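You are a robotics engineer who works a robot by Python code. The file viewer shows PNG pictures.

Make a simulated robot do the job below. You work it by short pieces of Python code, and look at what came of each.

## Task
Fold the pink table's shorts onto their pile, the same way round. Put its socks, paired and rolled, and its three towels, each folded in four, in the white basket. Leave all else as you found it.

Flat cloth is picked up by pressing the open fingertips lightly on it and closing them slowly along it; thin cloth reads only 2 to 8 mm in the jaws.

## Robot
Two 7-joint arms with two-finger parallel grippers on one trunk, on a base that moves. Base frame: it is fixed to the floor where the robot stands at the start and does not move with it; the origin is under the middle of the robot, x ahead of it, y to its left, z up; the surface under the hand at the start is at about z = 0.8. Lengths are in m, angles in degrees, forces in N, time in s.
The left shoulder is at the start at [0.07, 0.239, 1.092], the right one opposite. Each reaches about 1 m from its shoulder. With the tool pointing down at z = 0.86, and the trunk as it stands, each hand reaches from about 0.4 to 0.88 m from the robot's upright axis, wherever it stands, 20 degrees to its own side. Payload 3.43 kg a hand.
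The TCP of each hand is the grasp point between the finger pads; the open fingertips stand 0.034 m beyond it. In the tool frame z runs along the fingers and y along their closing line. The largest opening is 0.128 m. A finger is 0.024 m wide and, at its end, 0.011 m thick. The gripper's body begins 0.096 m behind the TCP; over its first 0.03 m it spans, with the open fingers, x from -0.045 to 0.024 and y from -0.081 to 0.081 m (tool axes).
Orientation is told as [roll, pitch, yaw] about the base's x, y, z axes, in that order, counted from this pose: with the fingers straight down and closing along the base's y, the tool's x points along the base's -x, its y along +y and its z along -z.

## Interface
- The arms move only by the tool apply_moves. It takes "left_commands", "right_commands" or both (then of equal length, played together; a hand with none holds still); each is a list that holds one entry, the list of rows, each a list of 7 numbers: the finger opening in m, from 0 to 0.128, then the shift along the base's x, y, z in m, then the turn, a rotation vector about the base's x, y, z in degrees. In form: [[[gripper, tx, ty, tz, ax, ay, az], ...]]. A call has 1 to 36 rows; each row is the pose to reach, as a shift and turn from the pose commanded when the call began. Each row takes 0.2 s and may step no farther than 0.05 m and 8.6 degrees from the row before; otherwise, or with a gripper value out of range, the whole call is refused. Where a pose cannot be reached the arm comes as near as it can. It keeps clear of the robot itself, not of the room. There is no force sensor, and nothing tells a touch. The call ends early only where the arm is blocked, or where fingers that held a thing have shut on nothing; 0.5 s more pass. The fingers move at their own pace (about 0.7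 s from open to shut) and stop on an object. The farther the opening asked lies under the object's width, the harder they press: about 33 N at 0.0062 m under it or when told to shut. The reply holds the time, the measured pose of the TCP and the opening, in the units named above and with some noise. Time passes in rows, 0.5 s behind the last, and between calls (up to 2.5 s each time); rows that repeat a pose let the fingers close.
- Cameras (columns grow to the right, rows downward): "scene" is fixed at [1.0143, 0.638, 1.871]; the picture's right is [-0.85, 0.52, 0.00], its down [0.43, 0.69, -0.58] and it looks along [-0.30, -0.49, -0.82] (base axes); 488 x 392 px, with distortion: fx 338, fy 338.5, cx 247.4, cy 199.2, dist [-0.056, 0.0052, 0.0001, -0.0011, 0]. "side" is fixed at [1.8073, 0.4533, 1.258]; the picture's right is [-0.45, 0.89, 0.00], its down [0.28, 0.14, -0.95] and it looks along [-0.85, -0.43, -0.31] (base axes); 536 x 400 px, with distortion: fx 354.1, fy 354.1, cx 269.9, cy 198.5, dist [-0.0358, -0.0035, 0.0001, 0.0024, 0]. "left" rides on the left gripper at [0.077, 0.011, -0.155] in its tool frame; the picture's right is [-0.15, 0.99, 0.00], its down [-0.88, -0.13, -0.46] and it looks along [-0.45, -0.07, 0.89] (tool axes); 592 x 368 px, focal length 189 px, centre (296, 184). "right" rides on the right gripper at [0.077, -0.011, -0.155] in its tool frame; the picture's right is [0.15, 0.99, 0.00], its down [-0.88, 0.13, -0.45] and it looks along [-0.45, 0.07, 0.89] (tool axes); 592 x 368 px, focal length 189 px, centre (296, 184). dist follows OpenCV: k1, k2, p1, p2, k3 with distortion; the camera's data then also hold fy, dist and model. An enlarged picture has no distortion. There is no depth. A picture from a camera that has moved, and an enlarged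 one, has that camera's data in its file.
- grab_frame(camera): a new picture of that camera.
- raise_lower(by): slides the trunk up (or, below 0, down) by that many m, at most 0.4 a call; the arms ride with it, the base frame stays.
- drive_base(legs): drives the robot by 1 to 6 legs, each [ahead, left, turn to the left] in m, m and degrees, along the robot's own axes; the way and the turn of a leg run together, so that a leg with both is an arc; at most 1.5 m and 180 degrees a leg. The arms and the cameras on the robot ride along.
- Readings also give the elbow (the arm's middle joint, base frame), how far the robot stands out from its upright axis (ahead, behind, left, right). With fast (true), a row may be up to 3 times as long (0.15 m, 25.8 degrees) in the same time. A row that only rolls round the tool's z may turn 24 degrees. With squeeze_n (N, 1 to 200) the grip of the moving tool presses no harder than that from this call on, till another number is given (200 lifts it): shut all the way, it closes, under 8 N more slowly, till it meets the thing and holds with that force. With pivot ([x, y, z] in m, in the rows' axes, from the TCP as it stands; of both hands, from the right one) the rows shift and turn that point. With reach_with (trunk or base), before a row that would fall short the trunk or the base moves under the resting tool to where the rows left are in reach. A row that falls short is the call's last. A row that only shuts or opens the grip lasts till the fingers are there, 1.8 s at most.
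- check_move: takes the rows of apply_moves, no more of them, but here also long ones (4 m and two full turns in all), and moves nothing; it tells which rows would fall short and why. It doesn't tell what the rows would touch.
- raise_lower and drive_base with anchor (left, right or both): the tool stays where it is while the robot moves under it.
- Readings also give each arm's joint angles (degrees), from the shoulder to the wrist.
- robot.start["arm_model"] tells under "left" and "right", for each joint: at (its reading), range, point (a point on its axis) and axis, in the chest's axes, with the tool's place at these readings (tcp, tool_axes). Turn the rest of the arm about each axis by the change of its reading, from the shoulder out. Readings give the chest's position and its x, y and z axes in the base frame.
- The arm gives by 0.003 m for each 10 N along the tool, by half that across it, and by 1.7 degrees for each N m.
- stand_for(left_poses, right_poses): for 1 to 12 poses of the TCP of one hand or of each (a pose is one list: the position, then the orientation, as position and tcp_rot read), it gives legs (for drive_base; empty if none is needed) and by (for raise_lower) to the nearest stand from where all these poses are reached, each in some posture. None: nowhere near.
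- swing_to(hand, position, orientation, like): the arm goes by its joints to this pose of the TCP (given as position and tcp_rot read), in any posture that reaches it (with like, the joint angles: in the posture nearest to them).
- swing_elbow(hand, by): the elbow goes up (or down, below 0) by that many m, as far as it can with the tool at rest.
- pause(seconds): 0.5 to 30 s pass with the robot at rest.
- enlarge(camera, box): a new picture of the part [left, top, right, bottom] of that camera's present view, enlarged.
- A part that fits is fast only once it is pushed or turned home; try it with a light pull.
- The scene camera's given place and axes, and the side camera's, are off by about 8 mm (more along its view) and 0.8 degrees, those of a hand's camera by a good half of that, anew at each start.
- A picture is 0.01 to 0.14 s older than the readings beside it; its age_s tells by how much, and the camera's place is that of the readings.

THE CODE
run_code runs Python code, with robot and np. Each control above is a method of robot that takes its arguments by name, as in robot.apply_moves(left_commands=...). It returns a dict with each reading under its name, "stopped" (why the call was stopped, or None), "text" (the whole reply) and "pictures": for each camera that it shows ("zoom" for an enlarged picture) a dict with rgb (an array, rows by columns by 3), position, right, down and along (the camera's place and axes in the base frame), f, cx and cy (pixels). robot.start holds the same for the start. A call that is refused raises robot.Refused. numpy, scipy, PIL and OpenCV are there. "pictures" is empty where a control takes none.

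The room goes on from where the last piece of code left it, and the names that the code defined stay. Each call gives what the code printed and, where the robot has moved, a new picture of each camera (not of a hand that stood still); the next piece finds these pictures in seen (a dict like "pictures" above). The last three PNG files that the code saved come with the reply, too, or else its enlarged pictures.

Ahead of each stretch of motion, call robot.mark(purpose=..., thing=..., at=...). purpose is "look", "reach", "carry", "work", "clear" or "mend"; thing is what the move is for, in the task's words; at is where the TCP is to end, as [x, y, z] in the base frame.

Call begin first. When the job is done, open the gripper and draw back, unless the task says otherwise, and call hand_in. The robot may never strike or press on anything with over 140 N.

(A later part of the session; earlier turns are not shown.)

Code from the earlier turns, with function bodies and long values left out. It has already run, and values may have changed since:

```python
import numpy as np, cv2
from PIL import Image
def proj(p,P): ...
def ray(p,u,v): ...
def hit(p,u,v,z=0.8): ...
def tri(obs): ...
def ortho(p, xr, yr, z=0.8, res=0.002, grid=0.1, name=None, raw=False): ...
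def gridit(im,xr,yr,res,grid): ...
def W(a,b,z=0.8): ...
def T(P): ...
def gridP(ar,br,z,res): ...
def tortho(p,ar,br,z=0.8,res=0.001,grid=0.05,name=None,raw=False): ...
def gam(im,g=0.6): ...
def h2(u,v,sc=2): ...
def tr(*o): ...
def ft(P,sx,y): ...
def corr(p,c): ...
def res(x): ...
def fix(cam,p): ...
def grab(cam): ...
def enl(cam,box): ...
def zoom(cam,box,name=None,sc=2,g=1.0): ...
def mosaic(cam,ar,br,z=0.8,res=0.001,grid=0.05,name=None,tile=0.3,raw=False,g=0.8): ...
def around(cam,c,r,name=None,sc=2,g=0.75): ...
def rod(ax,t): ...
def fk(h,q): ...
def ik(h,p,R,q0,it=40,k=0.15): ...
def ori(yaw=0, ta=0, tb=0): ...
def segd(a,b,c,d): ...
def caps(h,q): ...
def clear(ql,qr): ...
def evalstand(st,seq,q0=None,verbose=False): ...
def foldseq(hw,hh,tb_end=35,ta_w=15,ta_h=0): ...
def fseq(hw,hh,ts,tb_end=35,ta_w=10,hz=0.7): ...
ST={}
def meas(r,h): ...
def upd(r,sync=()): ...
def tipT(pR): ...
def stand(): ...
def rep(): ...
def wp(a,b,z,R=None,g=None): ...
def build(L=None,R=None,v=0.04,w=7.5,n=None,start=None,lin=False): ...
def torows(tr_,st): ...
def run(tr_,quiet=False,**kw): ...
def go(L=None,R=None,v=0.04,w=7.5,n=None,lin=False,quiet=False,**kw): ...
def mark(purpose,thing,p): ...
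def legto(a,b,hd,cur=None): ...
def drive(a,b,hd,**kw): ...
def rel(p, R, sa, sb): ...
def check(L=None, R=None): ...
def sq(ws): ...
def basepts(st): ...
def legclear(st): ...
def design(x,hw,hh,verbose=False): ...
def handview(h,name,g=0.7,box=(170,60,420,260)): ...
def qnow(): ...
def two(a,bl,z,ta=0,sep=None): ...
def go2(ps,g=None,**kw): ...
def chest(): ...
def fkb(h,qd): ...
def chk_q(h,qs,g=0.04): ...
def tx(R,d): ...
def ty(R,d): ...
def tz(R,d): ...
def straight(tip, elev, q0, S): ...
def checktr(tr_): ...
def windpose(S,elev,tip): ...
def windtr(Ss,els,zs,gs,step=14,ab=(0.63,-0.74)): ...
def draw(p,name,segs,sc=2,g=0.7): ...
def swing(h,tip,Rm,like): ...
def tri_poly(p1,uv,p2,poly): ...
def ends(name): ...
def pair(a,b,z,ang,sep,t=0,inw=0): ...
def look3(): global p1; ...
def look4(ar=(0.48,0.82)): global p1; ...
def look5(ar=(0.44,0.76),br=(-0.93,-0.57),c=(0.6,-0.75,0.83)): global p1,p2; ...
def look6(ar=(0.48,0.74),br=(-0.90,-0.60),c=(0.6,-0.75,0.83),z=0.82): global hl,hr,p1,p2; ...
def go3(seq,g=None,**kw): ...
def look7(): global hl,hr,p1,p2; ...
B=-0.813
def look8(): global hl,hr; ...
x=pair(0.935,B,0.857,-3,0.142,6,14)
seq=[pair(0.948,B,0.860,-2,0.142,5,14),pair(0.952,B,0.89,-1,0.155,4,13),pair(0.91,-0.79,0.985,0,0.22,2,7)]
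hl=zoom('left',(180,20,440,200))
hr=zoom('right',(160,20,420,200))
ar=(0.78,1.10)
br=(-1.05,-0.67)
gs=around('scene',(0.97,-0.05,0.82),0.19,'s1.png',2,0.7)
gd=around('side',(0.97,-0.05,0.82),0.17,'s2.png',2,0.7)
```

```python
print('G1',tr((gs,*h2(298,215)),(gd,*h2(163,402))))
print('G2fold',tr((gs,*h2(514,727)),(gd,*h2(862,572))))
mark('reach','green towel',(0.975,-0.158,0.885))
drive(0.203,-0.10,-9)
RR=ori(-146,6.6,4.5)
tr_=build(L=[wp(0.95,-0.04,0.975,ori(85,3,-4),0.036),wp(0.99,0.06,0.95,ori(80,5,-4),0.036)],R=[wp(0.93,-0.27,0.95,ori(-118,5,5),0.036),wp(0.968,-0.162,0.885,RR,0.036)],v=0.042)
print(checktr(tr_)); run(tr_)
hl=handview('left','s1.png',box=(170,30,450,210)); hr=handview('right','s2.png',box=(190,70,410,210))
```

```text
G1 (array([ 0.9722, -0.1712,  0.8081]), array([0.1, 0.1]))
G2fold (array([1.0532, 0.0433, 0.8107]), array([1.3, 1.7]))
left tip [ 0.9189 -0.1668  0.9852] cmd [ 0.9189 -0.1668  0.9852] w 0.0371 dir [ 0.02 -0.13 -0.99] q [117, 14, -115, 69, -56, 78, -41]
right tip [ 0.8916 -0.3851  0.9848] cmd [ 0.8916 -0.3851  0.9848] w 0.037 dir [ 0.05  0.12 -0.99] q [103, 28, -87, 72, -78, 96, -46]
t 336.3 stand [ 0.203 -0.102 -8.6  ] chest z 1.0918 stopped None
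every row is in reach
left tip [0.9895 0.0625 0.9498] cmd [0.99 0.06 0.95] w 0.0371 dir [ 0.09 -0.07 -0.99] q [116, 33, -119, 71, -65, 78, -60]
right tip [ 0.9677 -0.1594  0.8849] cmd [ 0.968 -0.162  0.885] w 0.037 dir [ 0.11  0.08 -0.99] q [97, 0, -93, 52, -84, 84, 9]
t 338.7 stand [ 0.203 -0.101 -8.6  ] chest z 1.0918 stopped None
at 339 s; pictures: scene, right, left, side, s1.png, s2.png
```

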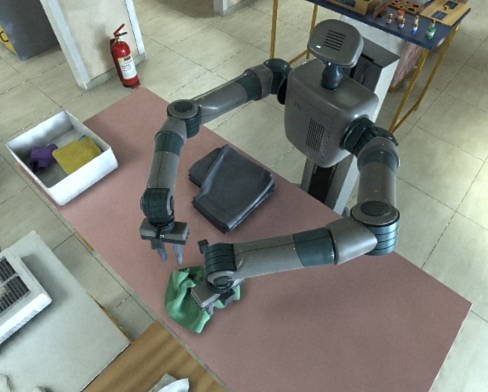

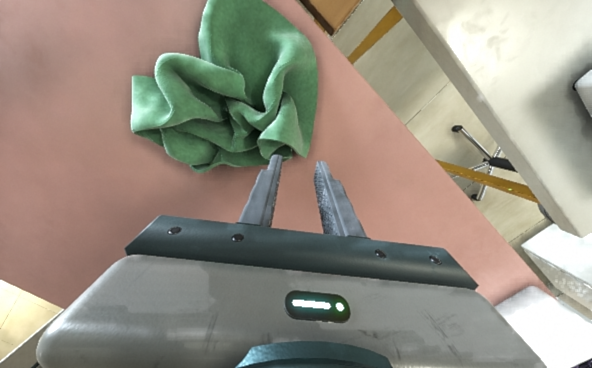

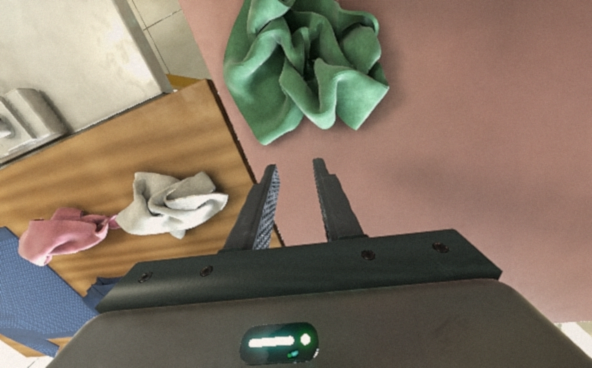

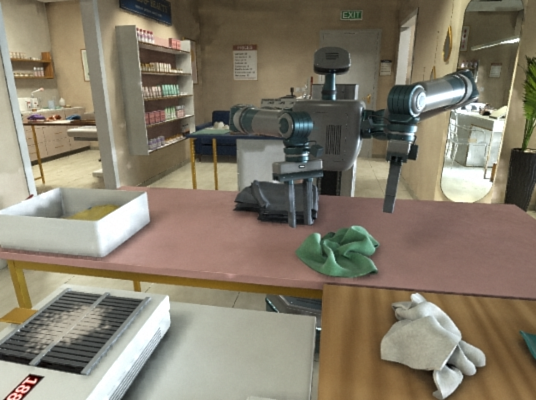

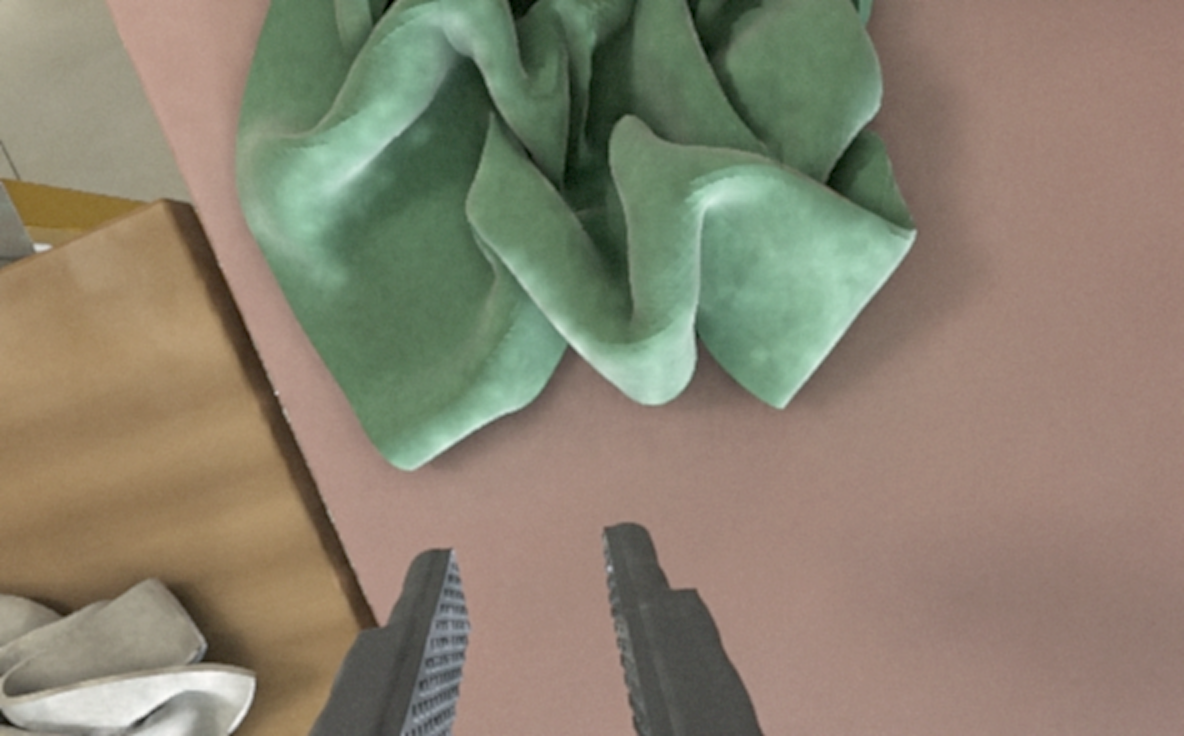

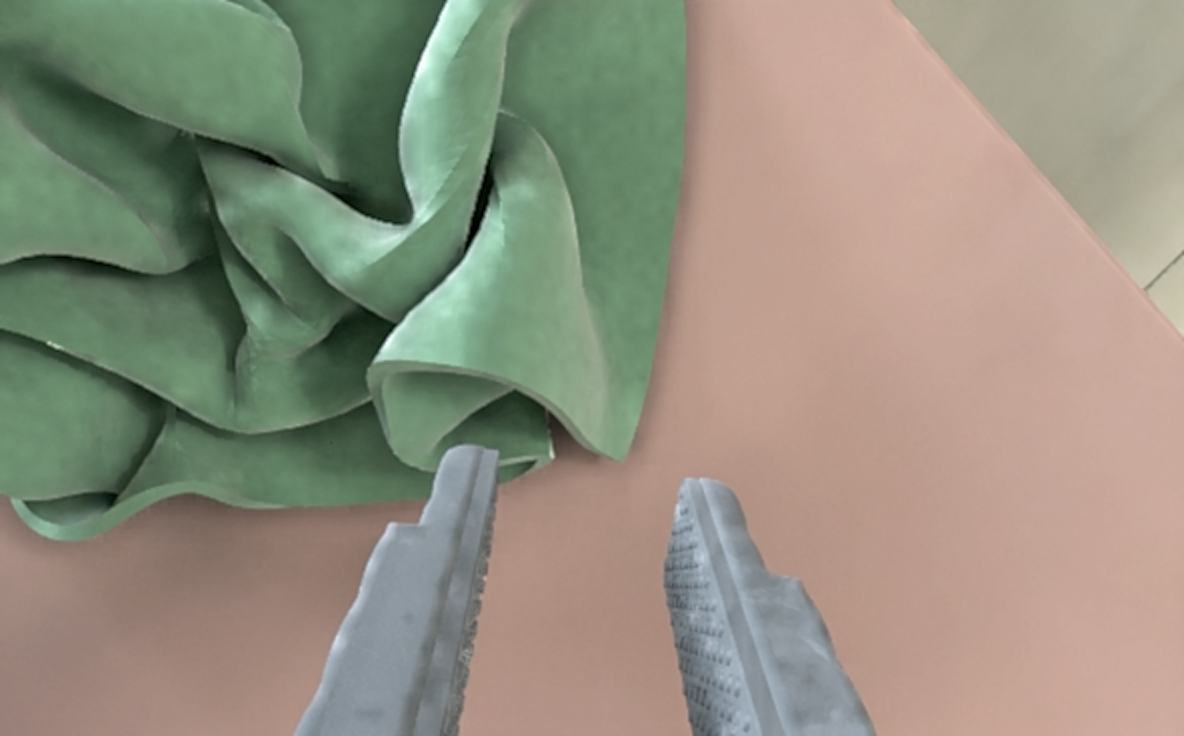

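```python
print('G1',tr((hr,*h2(622,461)),(gs,*h2(298,215)),(gd,*h2(163,402))))
poly=[h2(*p) for p in [(163,402),(190,372),(220,335),(255,295),(285,265),(310,248),(335,244),(360,250),(375,270)]]
for uv in [(600,452),(580,437),(560,415),(520,386),(460,368),(400,362)]:
    print(uv,tri_poly(hr,h2(*uv),gd,poly))
print('under',tr((hr,*h2(552,457)),(gs,*h2(342,216))))
for uv in [(635,430),(650,380),(665,300),(680,200),(686,100)]:
    print(uv,np.round(T(hit(hr,*h2(*uv),0.805)),4))
q=zoom('right',(255,120,335,175),'s1.png',2,0.7)
q=around('scene',(0.97,-0.15,0.82),0.07,'s2.png',2,0.7)
q=around('side',(0.97,-0.15,0.83),0.07,'s3.png',2,0.7)
```

```text
G1 (array([ 0.9729, -0.1714,  0.8084]), array([1.5, 1. , 0.4]))
(600, 452) (array([ 0.9859, -0.1263,  0.9191]), 189.1)
(580, 437) (array([ 0.9862, -0.1256,  0.92  ]), 194.6)
(560, 415) (array([ 0.9871, -0.1247,  0.9211]), 201.2)
(520, 386) (array([ 0.9877, -0.1233,  0.9228]), 212.4)
(460, 368) (array([ 0.9871, -0.1218,  0.9245]), 225.7)
(400, 362) (array([ 0.9858, -0.1206,  0.9258]), 237.7)
under (array([ 0.9611, -0.1561,  0.8108]), array([0.6, 0.5]))
(635, 430) [ 0.9822 -0.1692  0.805 ]
(650, 380) [ 0.9952 -0.1627  0.805 ]
(665, 300) [ 1.0134 -0.1508  0.805 ]
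(680, 200) [ 1.0343 -0.1361  0.805 ]
(686, 100) [ 1.0523 -0.1206  0.805 ]
at 339 s; pictures: s1.png, s2.png, s3.png
```

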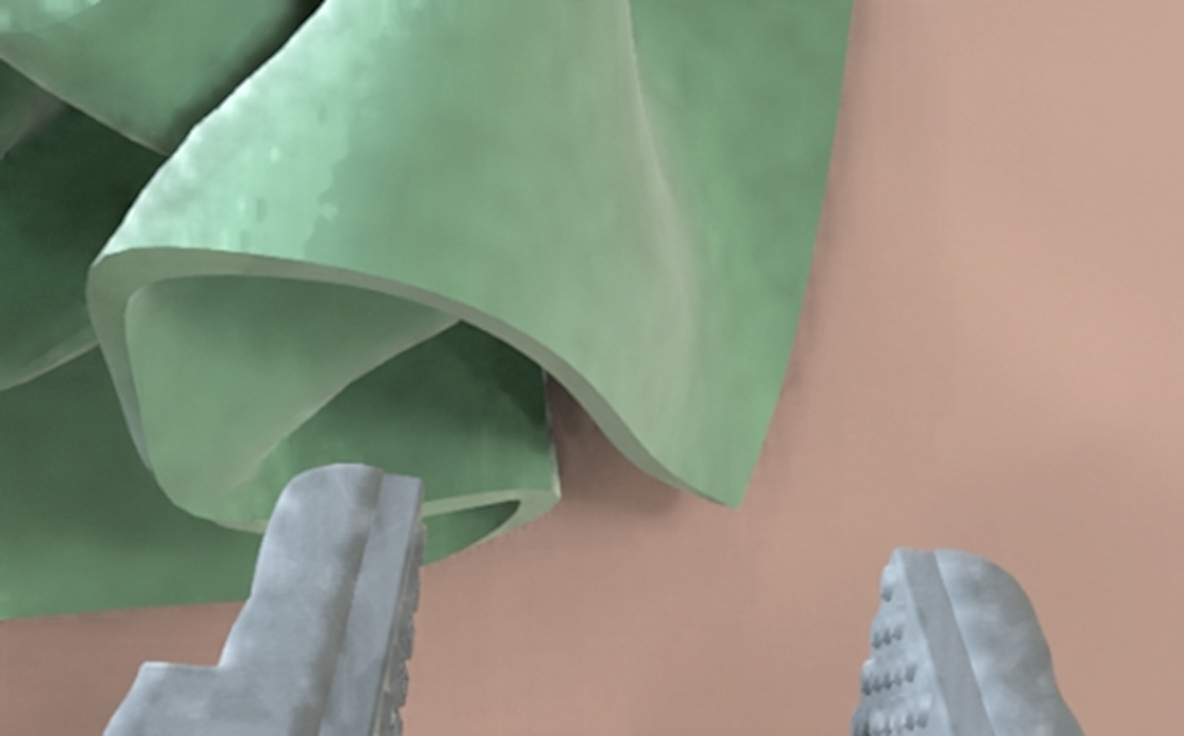

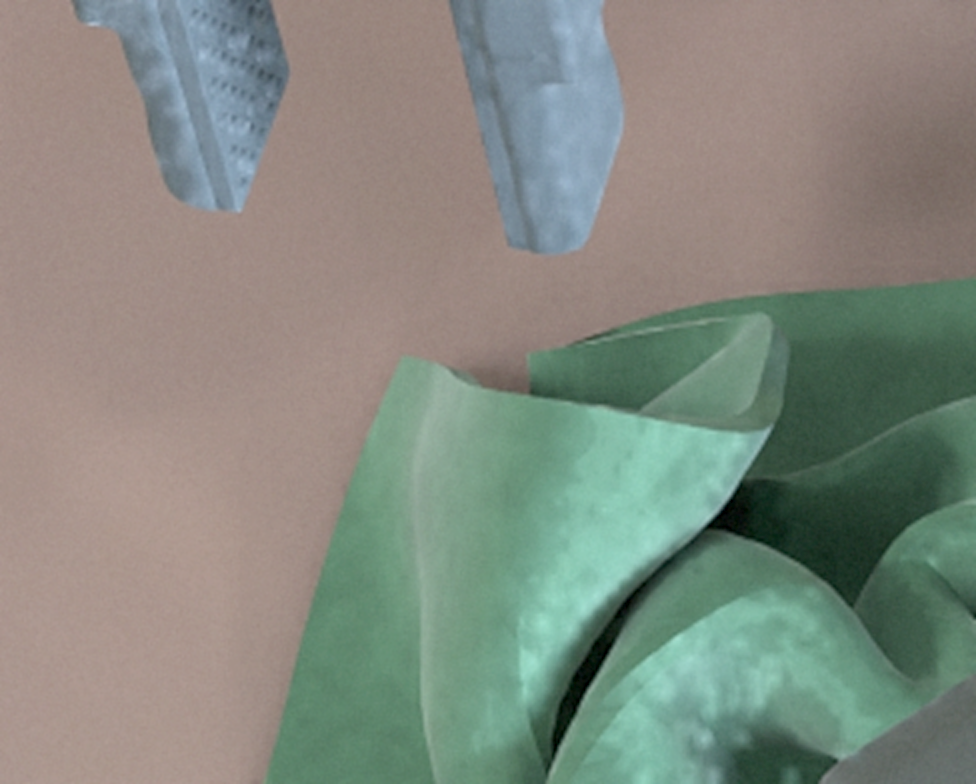

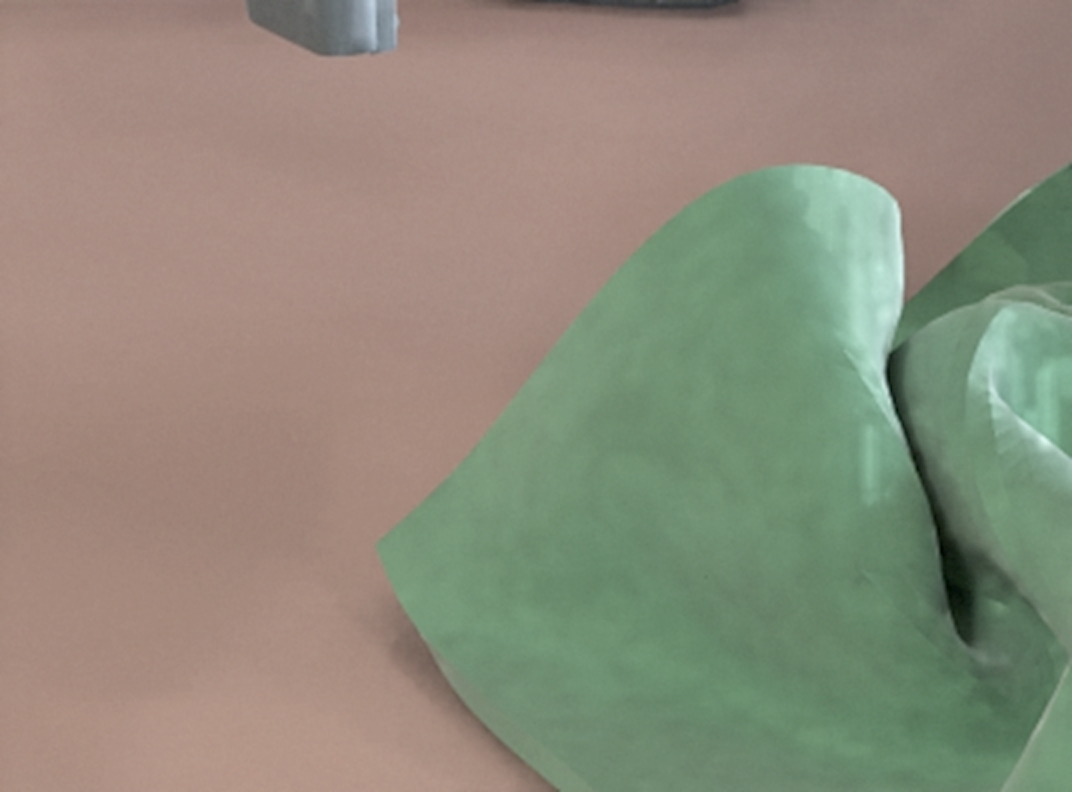

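```python
poly=[(163,402),(190,372),(220,335),(255,295),(285,265),(310,248),(335,244),(360,250),(375,270)]
G1=np.array([0.9729,-0.1714,0.8084]); e1=np.array([0.86,0.51,0]); n1=np.array([0.51,-0.86,0])
for uv in [(600,452),(580,437),(560,415),(520,386),(460,368),(400,362)]:
    X,e=tri_poly(hr,uv,gd,poly); print(uv,X,e,'along %.3f in %.3f'%((X-G1)@e1,-(X-G1)@n1))
X=np.array([0.9611,-0.1561,0.8108]); print('under fold along %.3f in %.3f'%((X-G1)@e1,-(X-G1)@n1))
X=T(hit(hr,*h2(547,410),0.812)); print('under fold along %.3f in %.3f'%((X-G1)@e1,-(X-G1)@n1))
poly=[(163,402),(185,440),(215,475),(260,515),(320,555),(380,580)]
for uv in [(635,430),(650,380),(665,300),(680,200)]:
    X,e=tri_poly(hr,uv,gd,poly); print(uv,X,e,'along %.3f in %.3f'%((X-G1)@e1,-(X-G1)@n1))
```

```text
(600, 452) [ 0.9723 -0.164   0.8179] 0.2 along 0.003 in 0.007
(580, 437) [ 0.9732 -0.1554  0.8308] 0.2 along 0.008 in 0.014
(560, 415) [ 0.9755 -0.1461  0.8448] 0.2 along 0.015 in 0.020
(520, 386) [ 0.976  -0.1334  0.861 ] 0.2 along 0.022 in 0.031
(460, 368) [ 0.9709 -0.1208  0.8673] 0.1 along 0.024 in 0.045
(400, 362) [ 0.9625 -0.1103  0.8632] 0.3 along 0.022 in 0.058
under fold along -0.002 in 0.019
under fold along 0.011 in 0.023
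(635, 430) [ 0.9826 -0.1684  0.81  ] 0.2 along 0.010 in -0.002
(650, 380) [ 0.9952 -0.1623  0.8079] 0.2 along 0.024 in -0.004
(665, 300) [ 1.0134 -0.1508  0.8052] 0.2 along 0.045 in -0.003
(680, 200) [ 1.0343 -0.1362  0.8049] 0.3 along 0.071 in -0.001
at 339 s; pictures: none, as the robot has not moved
```

```python
PR=G1+0.021*e1+0.003*n1; PR[2]=0.8028; RR=ori(-149.3,6.5,3.9)
mark('reach','green towel',PR)
tr_=build(R=[wp(PR[0]-0.004,PR[1]-0.003,0.85,RR,0.036),wp(*PR)],v=[0.022,0.013]); print(checktr(tr_)); run(tr_)
hr=handview('right','s1.png',box=(220,105,380,205))
q=around('side',(0.98,-0.15,0.83),0.08,'s2.png',2,0.7)
```

```text
every row is in reach
left tip [0.9892 0.0624 0.9504] cmd [0.99 0.06 0.95] w 0.0371 dir [ 0.09 -0.07 -0.99] q [116, 33, -119, 71, -65, 78, -60]
right tip [ 0.993  -0.1616  0.8083] cmd [ 0.9925 -0.1633  0.8028] w 0.037 dir [ 0.11  0.07 -0.99] q [90, -4, -95, 40, -87, 79, 5]
t 340.4 stand [ 0.203 -0.101 -8.6  ] chest z 1.0921 stopped None
at 340 s; pictures: scene, right, side, s1.png, s2.png
```

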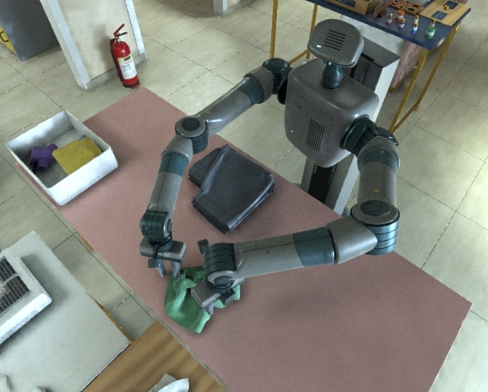

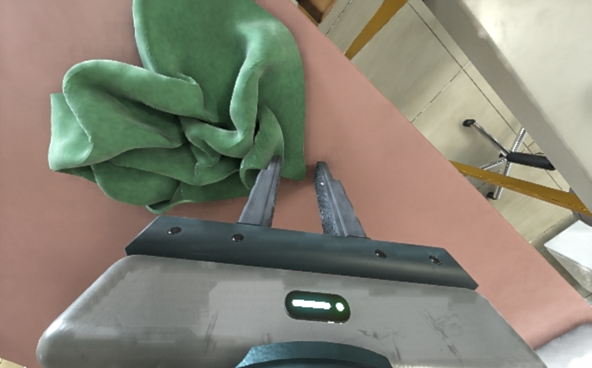

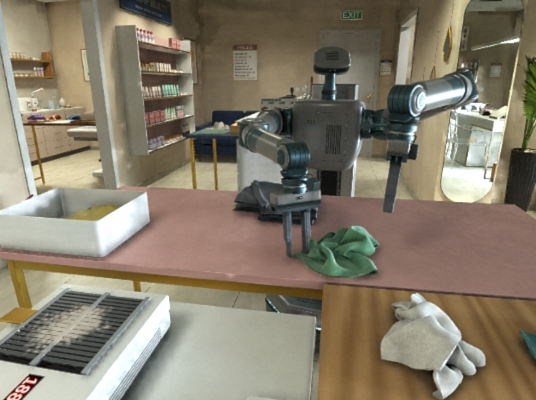

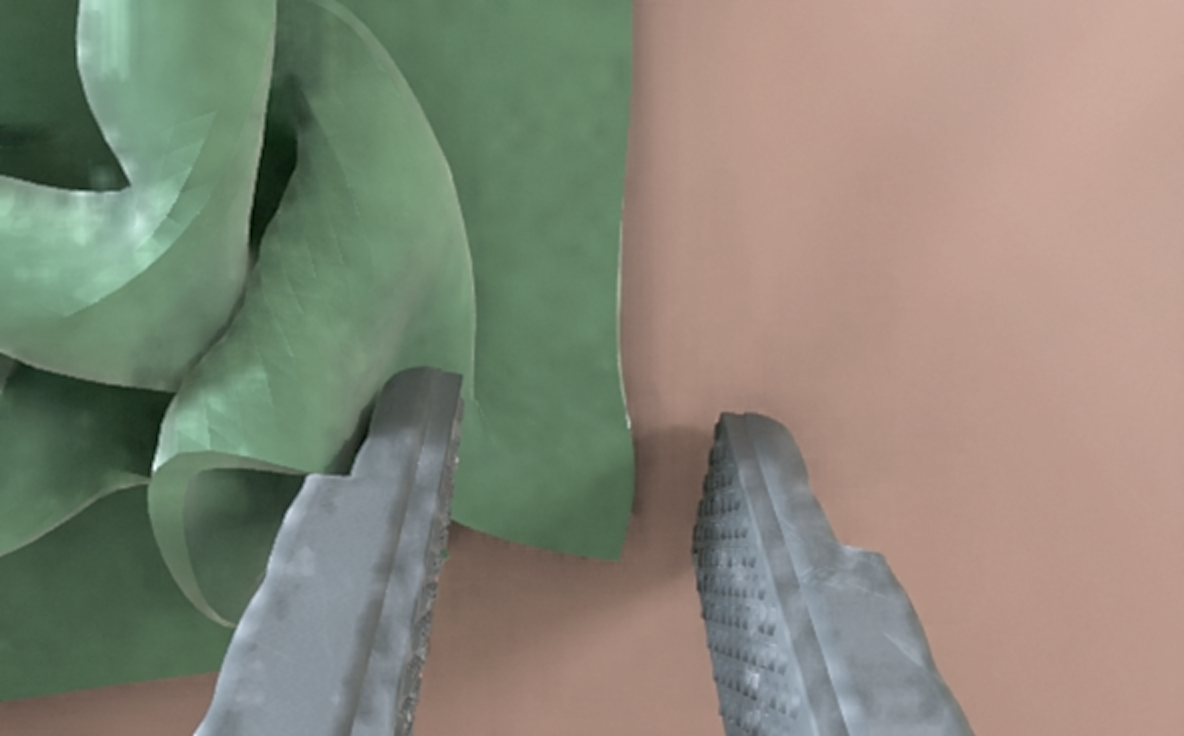

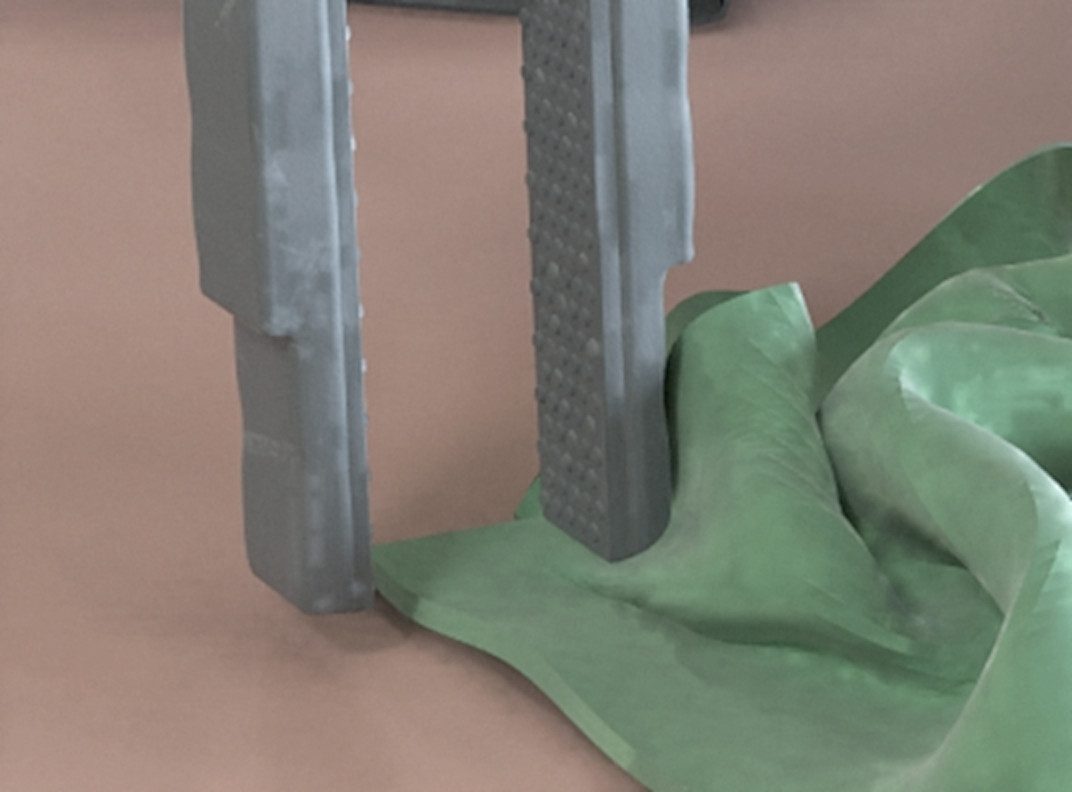

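```python
RR2=ori(-149.3,6.5-5*0.51,3.9+5*0.86)
P1=PR-0.003*n1+[0,0,-0.0005]; P2=PR-0.014*n1+[0,0,0.0005]
mark('work','green towel',P2)
go(R=[wp(*P1,RR2,0.029),wp(*P2,RR,0.0),wp(*P2,RR,0.0)],n=[1,4,1],lin=True)
if ST['right_opening' if 'right_opening' in ST else [k for k in ST if k.startswith('right') and ('grip' in k or 'open' in k or 'width' in k)][0]]>0.0015:
    mark('work','green towel',(0.955,-0.27,0.84))
    go(R=[wp(0.985,-0.17,0.83,ori(-142,6,3)),wp(0.975,-0.22,0.845,ori(-126,6,3)),wp(0.957,-0.268,0.845,ori(-112,6,3))],v=0.02)
hr=handview('right','s1.png',box=(150,0,450,200))
hl=handview('left','s2.png',box=(170,0,450,180))
gd2=around('side',(1.0,-0.09,0.82),0.2,'s3.png',2,0.7)
```

```text
left tip [0.9899 0.0627 0.9497] cmd [0.99 0.06 0.95] w 0.0371 dir [ 0.09 -0.07 -0.99] q [116, 33, -119, 71, -65, 78, -60]
right tip [ 0.9862 -0.1492  0.8055] cmd [ 0.9853 -0.1512  0.8033] w 0.0024 dir [ 0.11  0.06 -0.99] q [90, -5, -95, 42, -87, 79, 7]
t 341.8 stand [ 0.203 -0.101 -8.6  ] chest z 1.0918 stopped None
left tip [0.9902 0.0624 0.9496] cmd [0.99 0.06 0.95] w 0.0371 dir [ 0.09 -0.07 -0.99] q [116, 33, -119, 71, -65, 78, -60]
right tip [ 0.957  -0.2676  0.8452] cmd [ 0.957 -0.268  0.845] w 0.0021 dir [ 0.1   0.05 -0.99] q [94, 12, -94, 62, -87, 83, -27]
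t 344.6 stand [ 0.203 -0.101 -8.6  ] chest z 1.0918 stopped None
at 345 s; pictures: scene, right, side, s1.png, s2.png, s3.png
```

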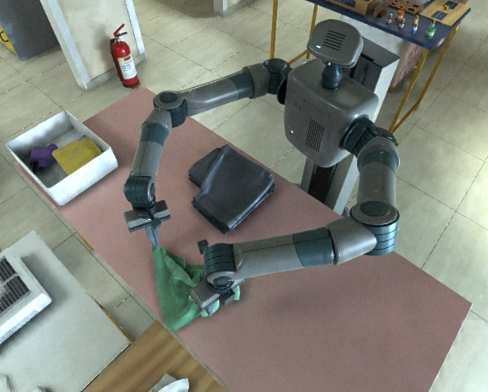

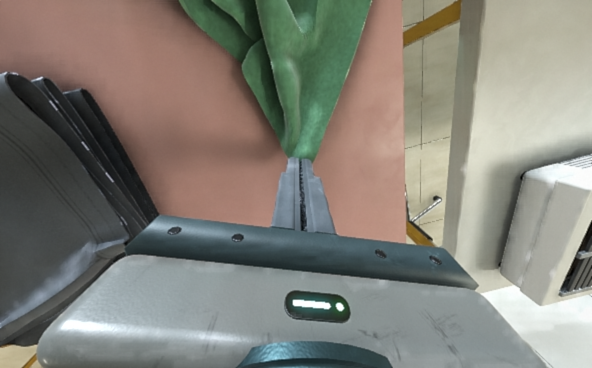

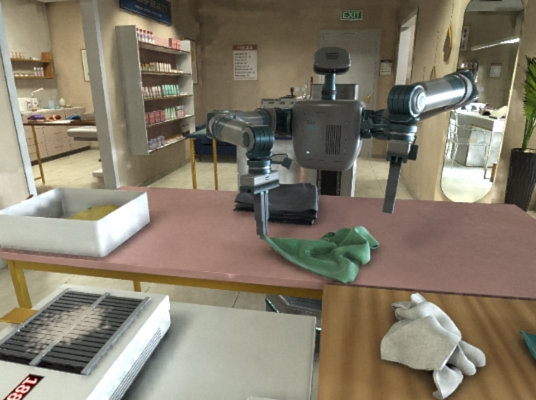

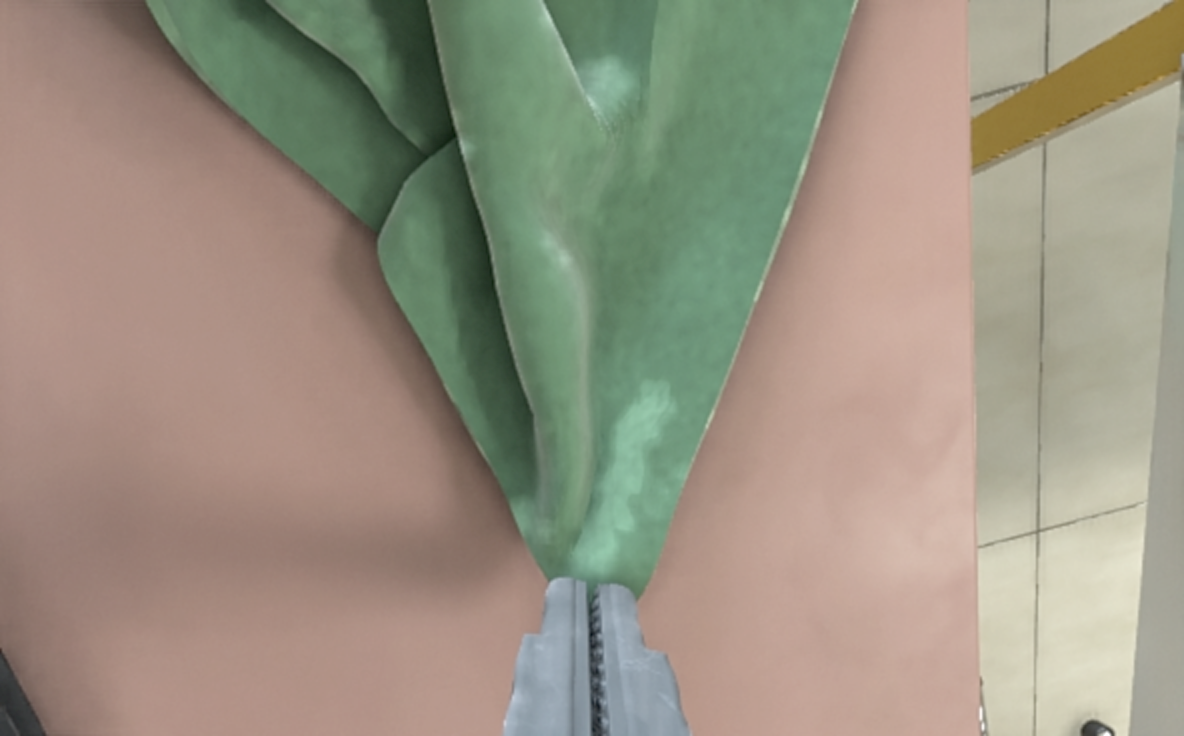

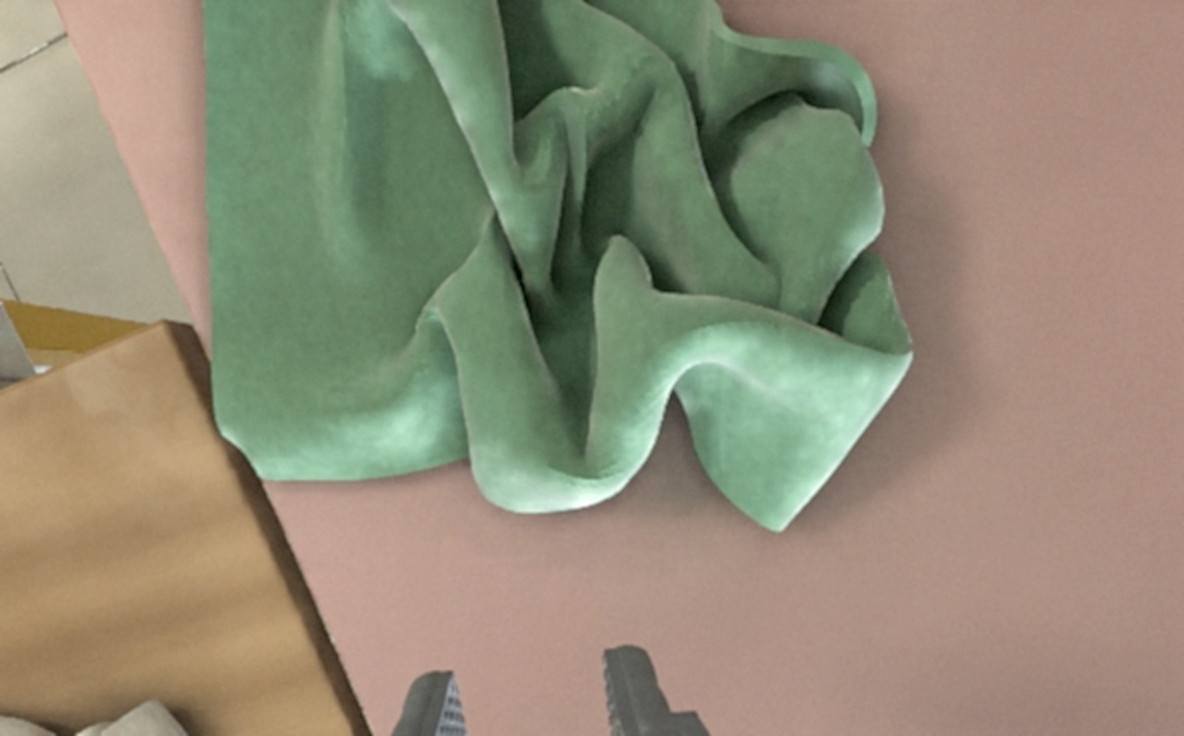

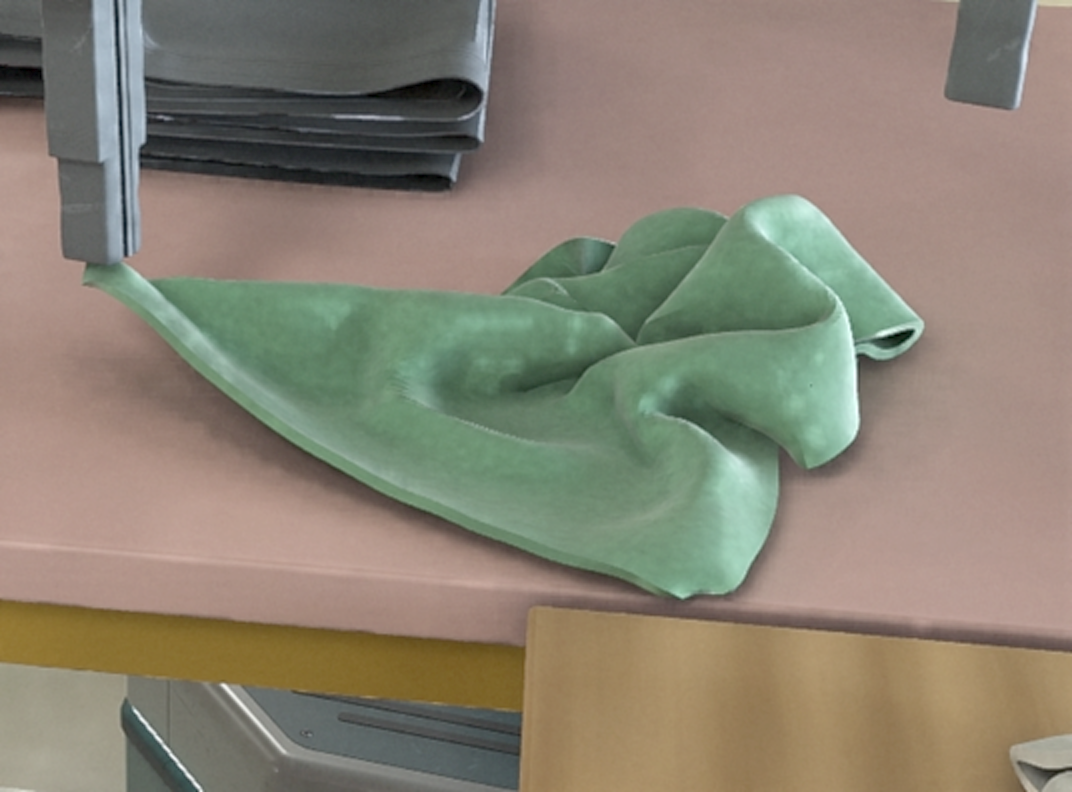

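```python
q1=around('side',(1.085,-0.02,0.81),0.06,'s1.png',2,0.7)
q2=around('left',(1.075,-0.02,0.81),0.07,'s2.png',2,0.7)
q3=around('scene',(1.06,-0.04,0.81),0.09,'s3.png',2,0.7)
print(np.round(T(hit(hl,*h2(220,432),0.808)),3),np.round(T(hit(hl,*h2(262,478),0.808)),3),np.round(T(hit(hl,*h2(465,458),0.808)),3))
```

```text
[ 1.109 -0.04   0.808] [ 1.1   -0.018  0.808] [1.014e+00 1.000e-03 8.080e-01]
at 345 s; pictures: s1.png, s2.png, s3.png
```

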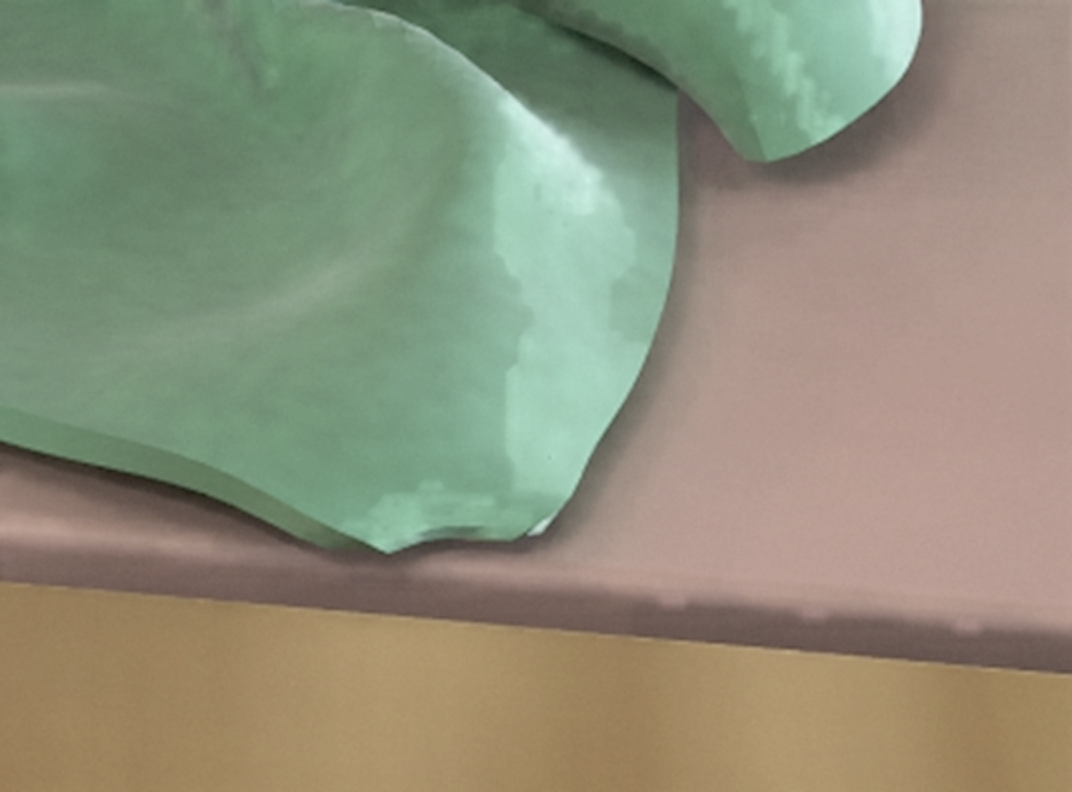

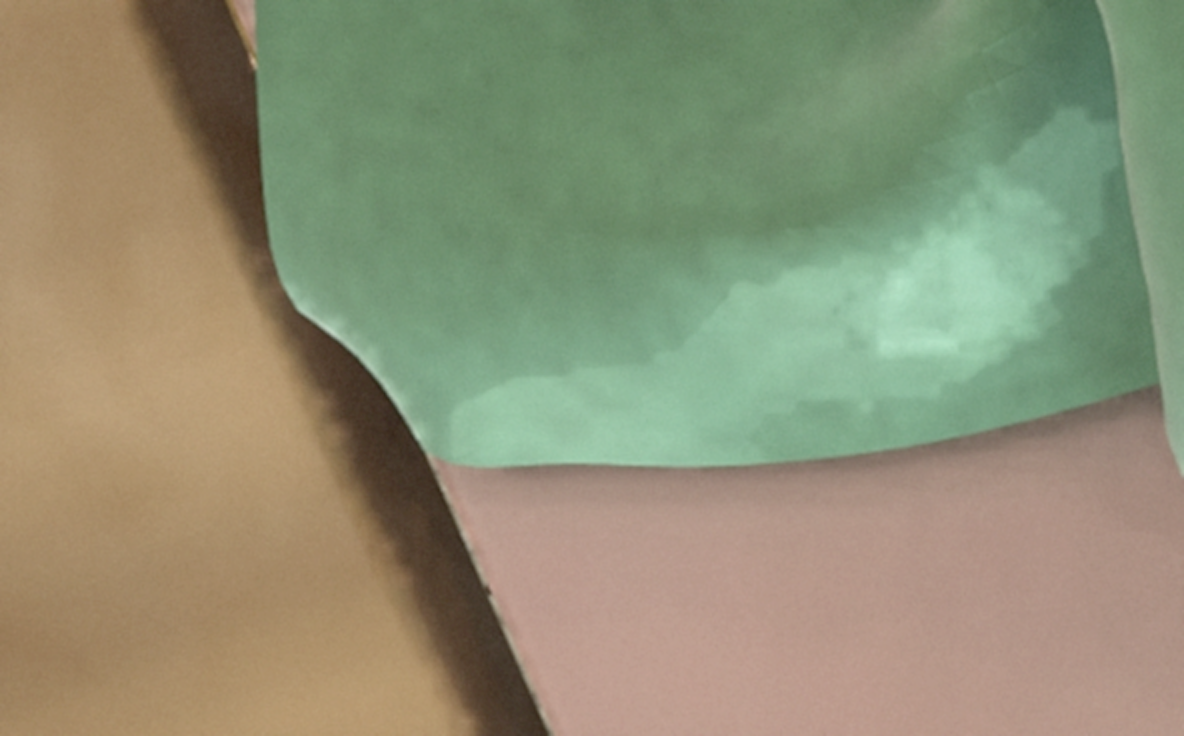

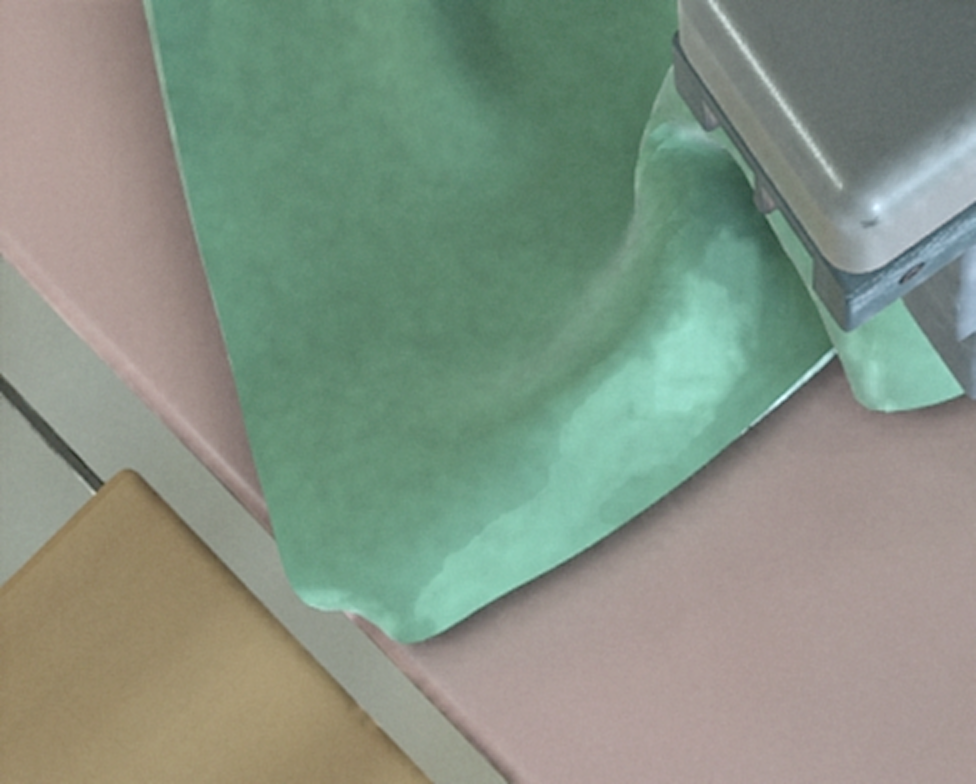

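```python
mark('work','green towel',(0.86,-0.33,0.85))
tr_=build(L=[wp(1.0,0.0,0.94,ori(66,4,-2)),wp(1.01,-0.06,0.92,ori(52,2,0))],R=[wp(0.91,-0.30,0.848,ori(-122,3,2)),wp(0.86,-0.33,0.85,ori(-130,0,0))],v=0.02)
print(checktr(tr_)); run(tr_)
hl=handview('left','s1.png',box=(170,30,450,210))
gd2=around('side',(0.98,-0.15,0.82),0.2,'s2.png',2,0.7)
```

```text
every row is in reach
!! t: 346.5
left_position: [0.9725, 0.255, 0.9625]
left_tcp_rot: [-2.7, -0.8, 74.1]
left_gripper_width: 0.0371
left_joint angles: [110.0, 19.0, -116.1, 57.7, -65.1, 81.9, -80.4]
left_elbow: [0.638, 0.372, 1.219]
right_position: [0.933, -0.0534, 0.8834]
right_tcp_rot: [0.7, 1.0, -110.2]
right_gripper_width: 0.0
right_joint angles: [96.7, 22.7, -96.4, 79.6, -84.1, 86.1, -5.6]
right_elbow: [0.747, -0.346, 1.135]
left joints allow a turn about the tool's z of: [90.0, -260.0]
right joints allow a turn about the tool's z of: [180.0, -160.0]
trunk travel left (down, up): [-0.571, 0.369]
robot x, y, heading: [0.2234, -0.0388, 8.2]
stands out: [0.84, 0.3, 0.44, 0.45]
chest position: [0.2308, -0.0375, 1.0909]
chest axes: [[0.9908, 0.1349, -0.0053], [-0.1349, 0.9909, -0.0004], [0.0052, 0.0011, 1.0]]
stopped in row 7 (right hand): the held thing left the tool; the commanded pose is now the measured one
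left tip [ 1.0064 -0.0357  0.9285] cmd [ 1.0064 -0.0357  0.9285] w 0.0371 dir [ 0.05 -0.01 -1.  ] q [110, 19, -116, 58, -65, 82, -80]
right tip [ 0.879  -0.319   0.8494] cmd [ 0.879  -0.319   0.8494] w 0.0 dir [ 0.02  0.01 -1.  ] q [97, 23, -96, 80, -84, 86, -6]
t 346.5 stand [ 0.203 -0.101 -8.5  ] chest z 1.0909 stopped stopped in row 7 (right hand): the held thing left the tool; the commanded pose is now the measured one
Traceback (most recent call last):
  File "code128", line 3, in <module>
    print(checktr(tr_)); run(tr_)
                         ~~~^^^^^
  File "code13", line 56, in run
    print('!!',r['text']); upd(r,tuple(tr_)); rep(); raise RuntimeError('stopped')
                                                     ^^^^^^^^^^^^^^^^^^^^^^^^^^^^^
RuntimeError: stopped
at 347 s; pictures: scene, right, left, side
```

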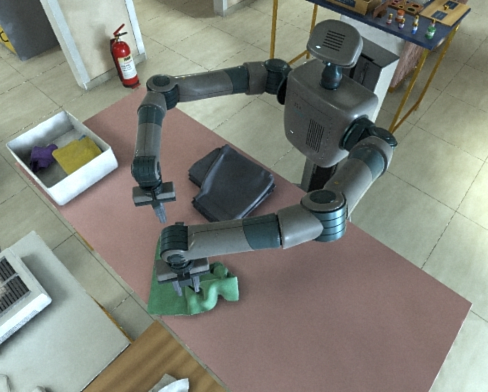

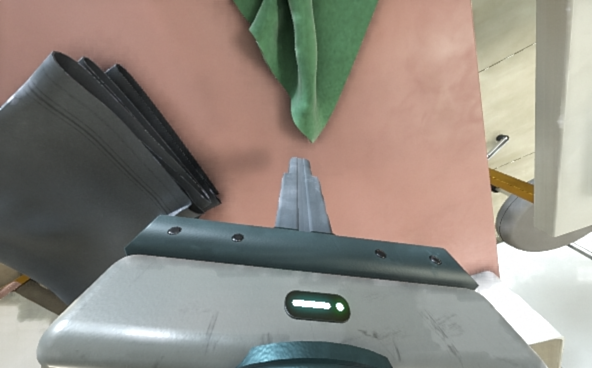

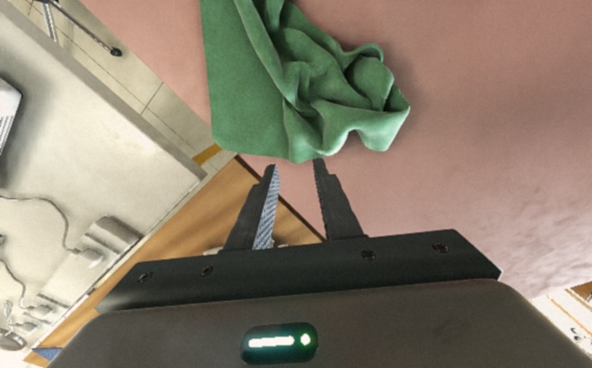

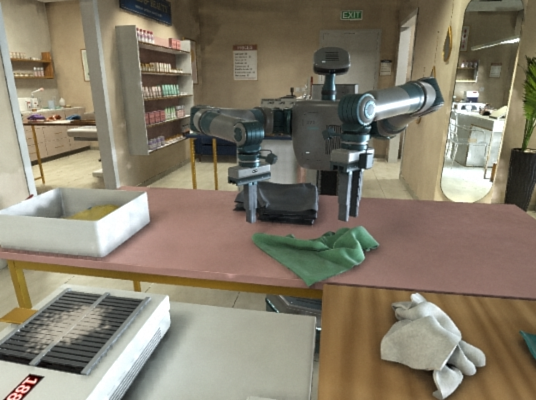

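```python
hr=handview('right','s1.png',box=(220,40,400,170))
hl=handview('left','s2.png',box=(150,60,330,190))
gd2=around('side',(1.0,-0.16,0.82),0.17,'s3.png',2,0.7)
```

```text
at 347 s; pictures: s1.png, s2.png, s3.png
```

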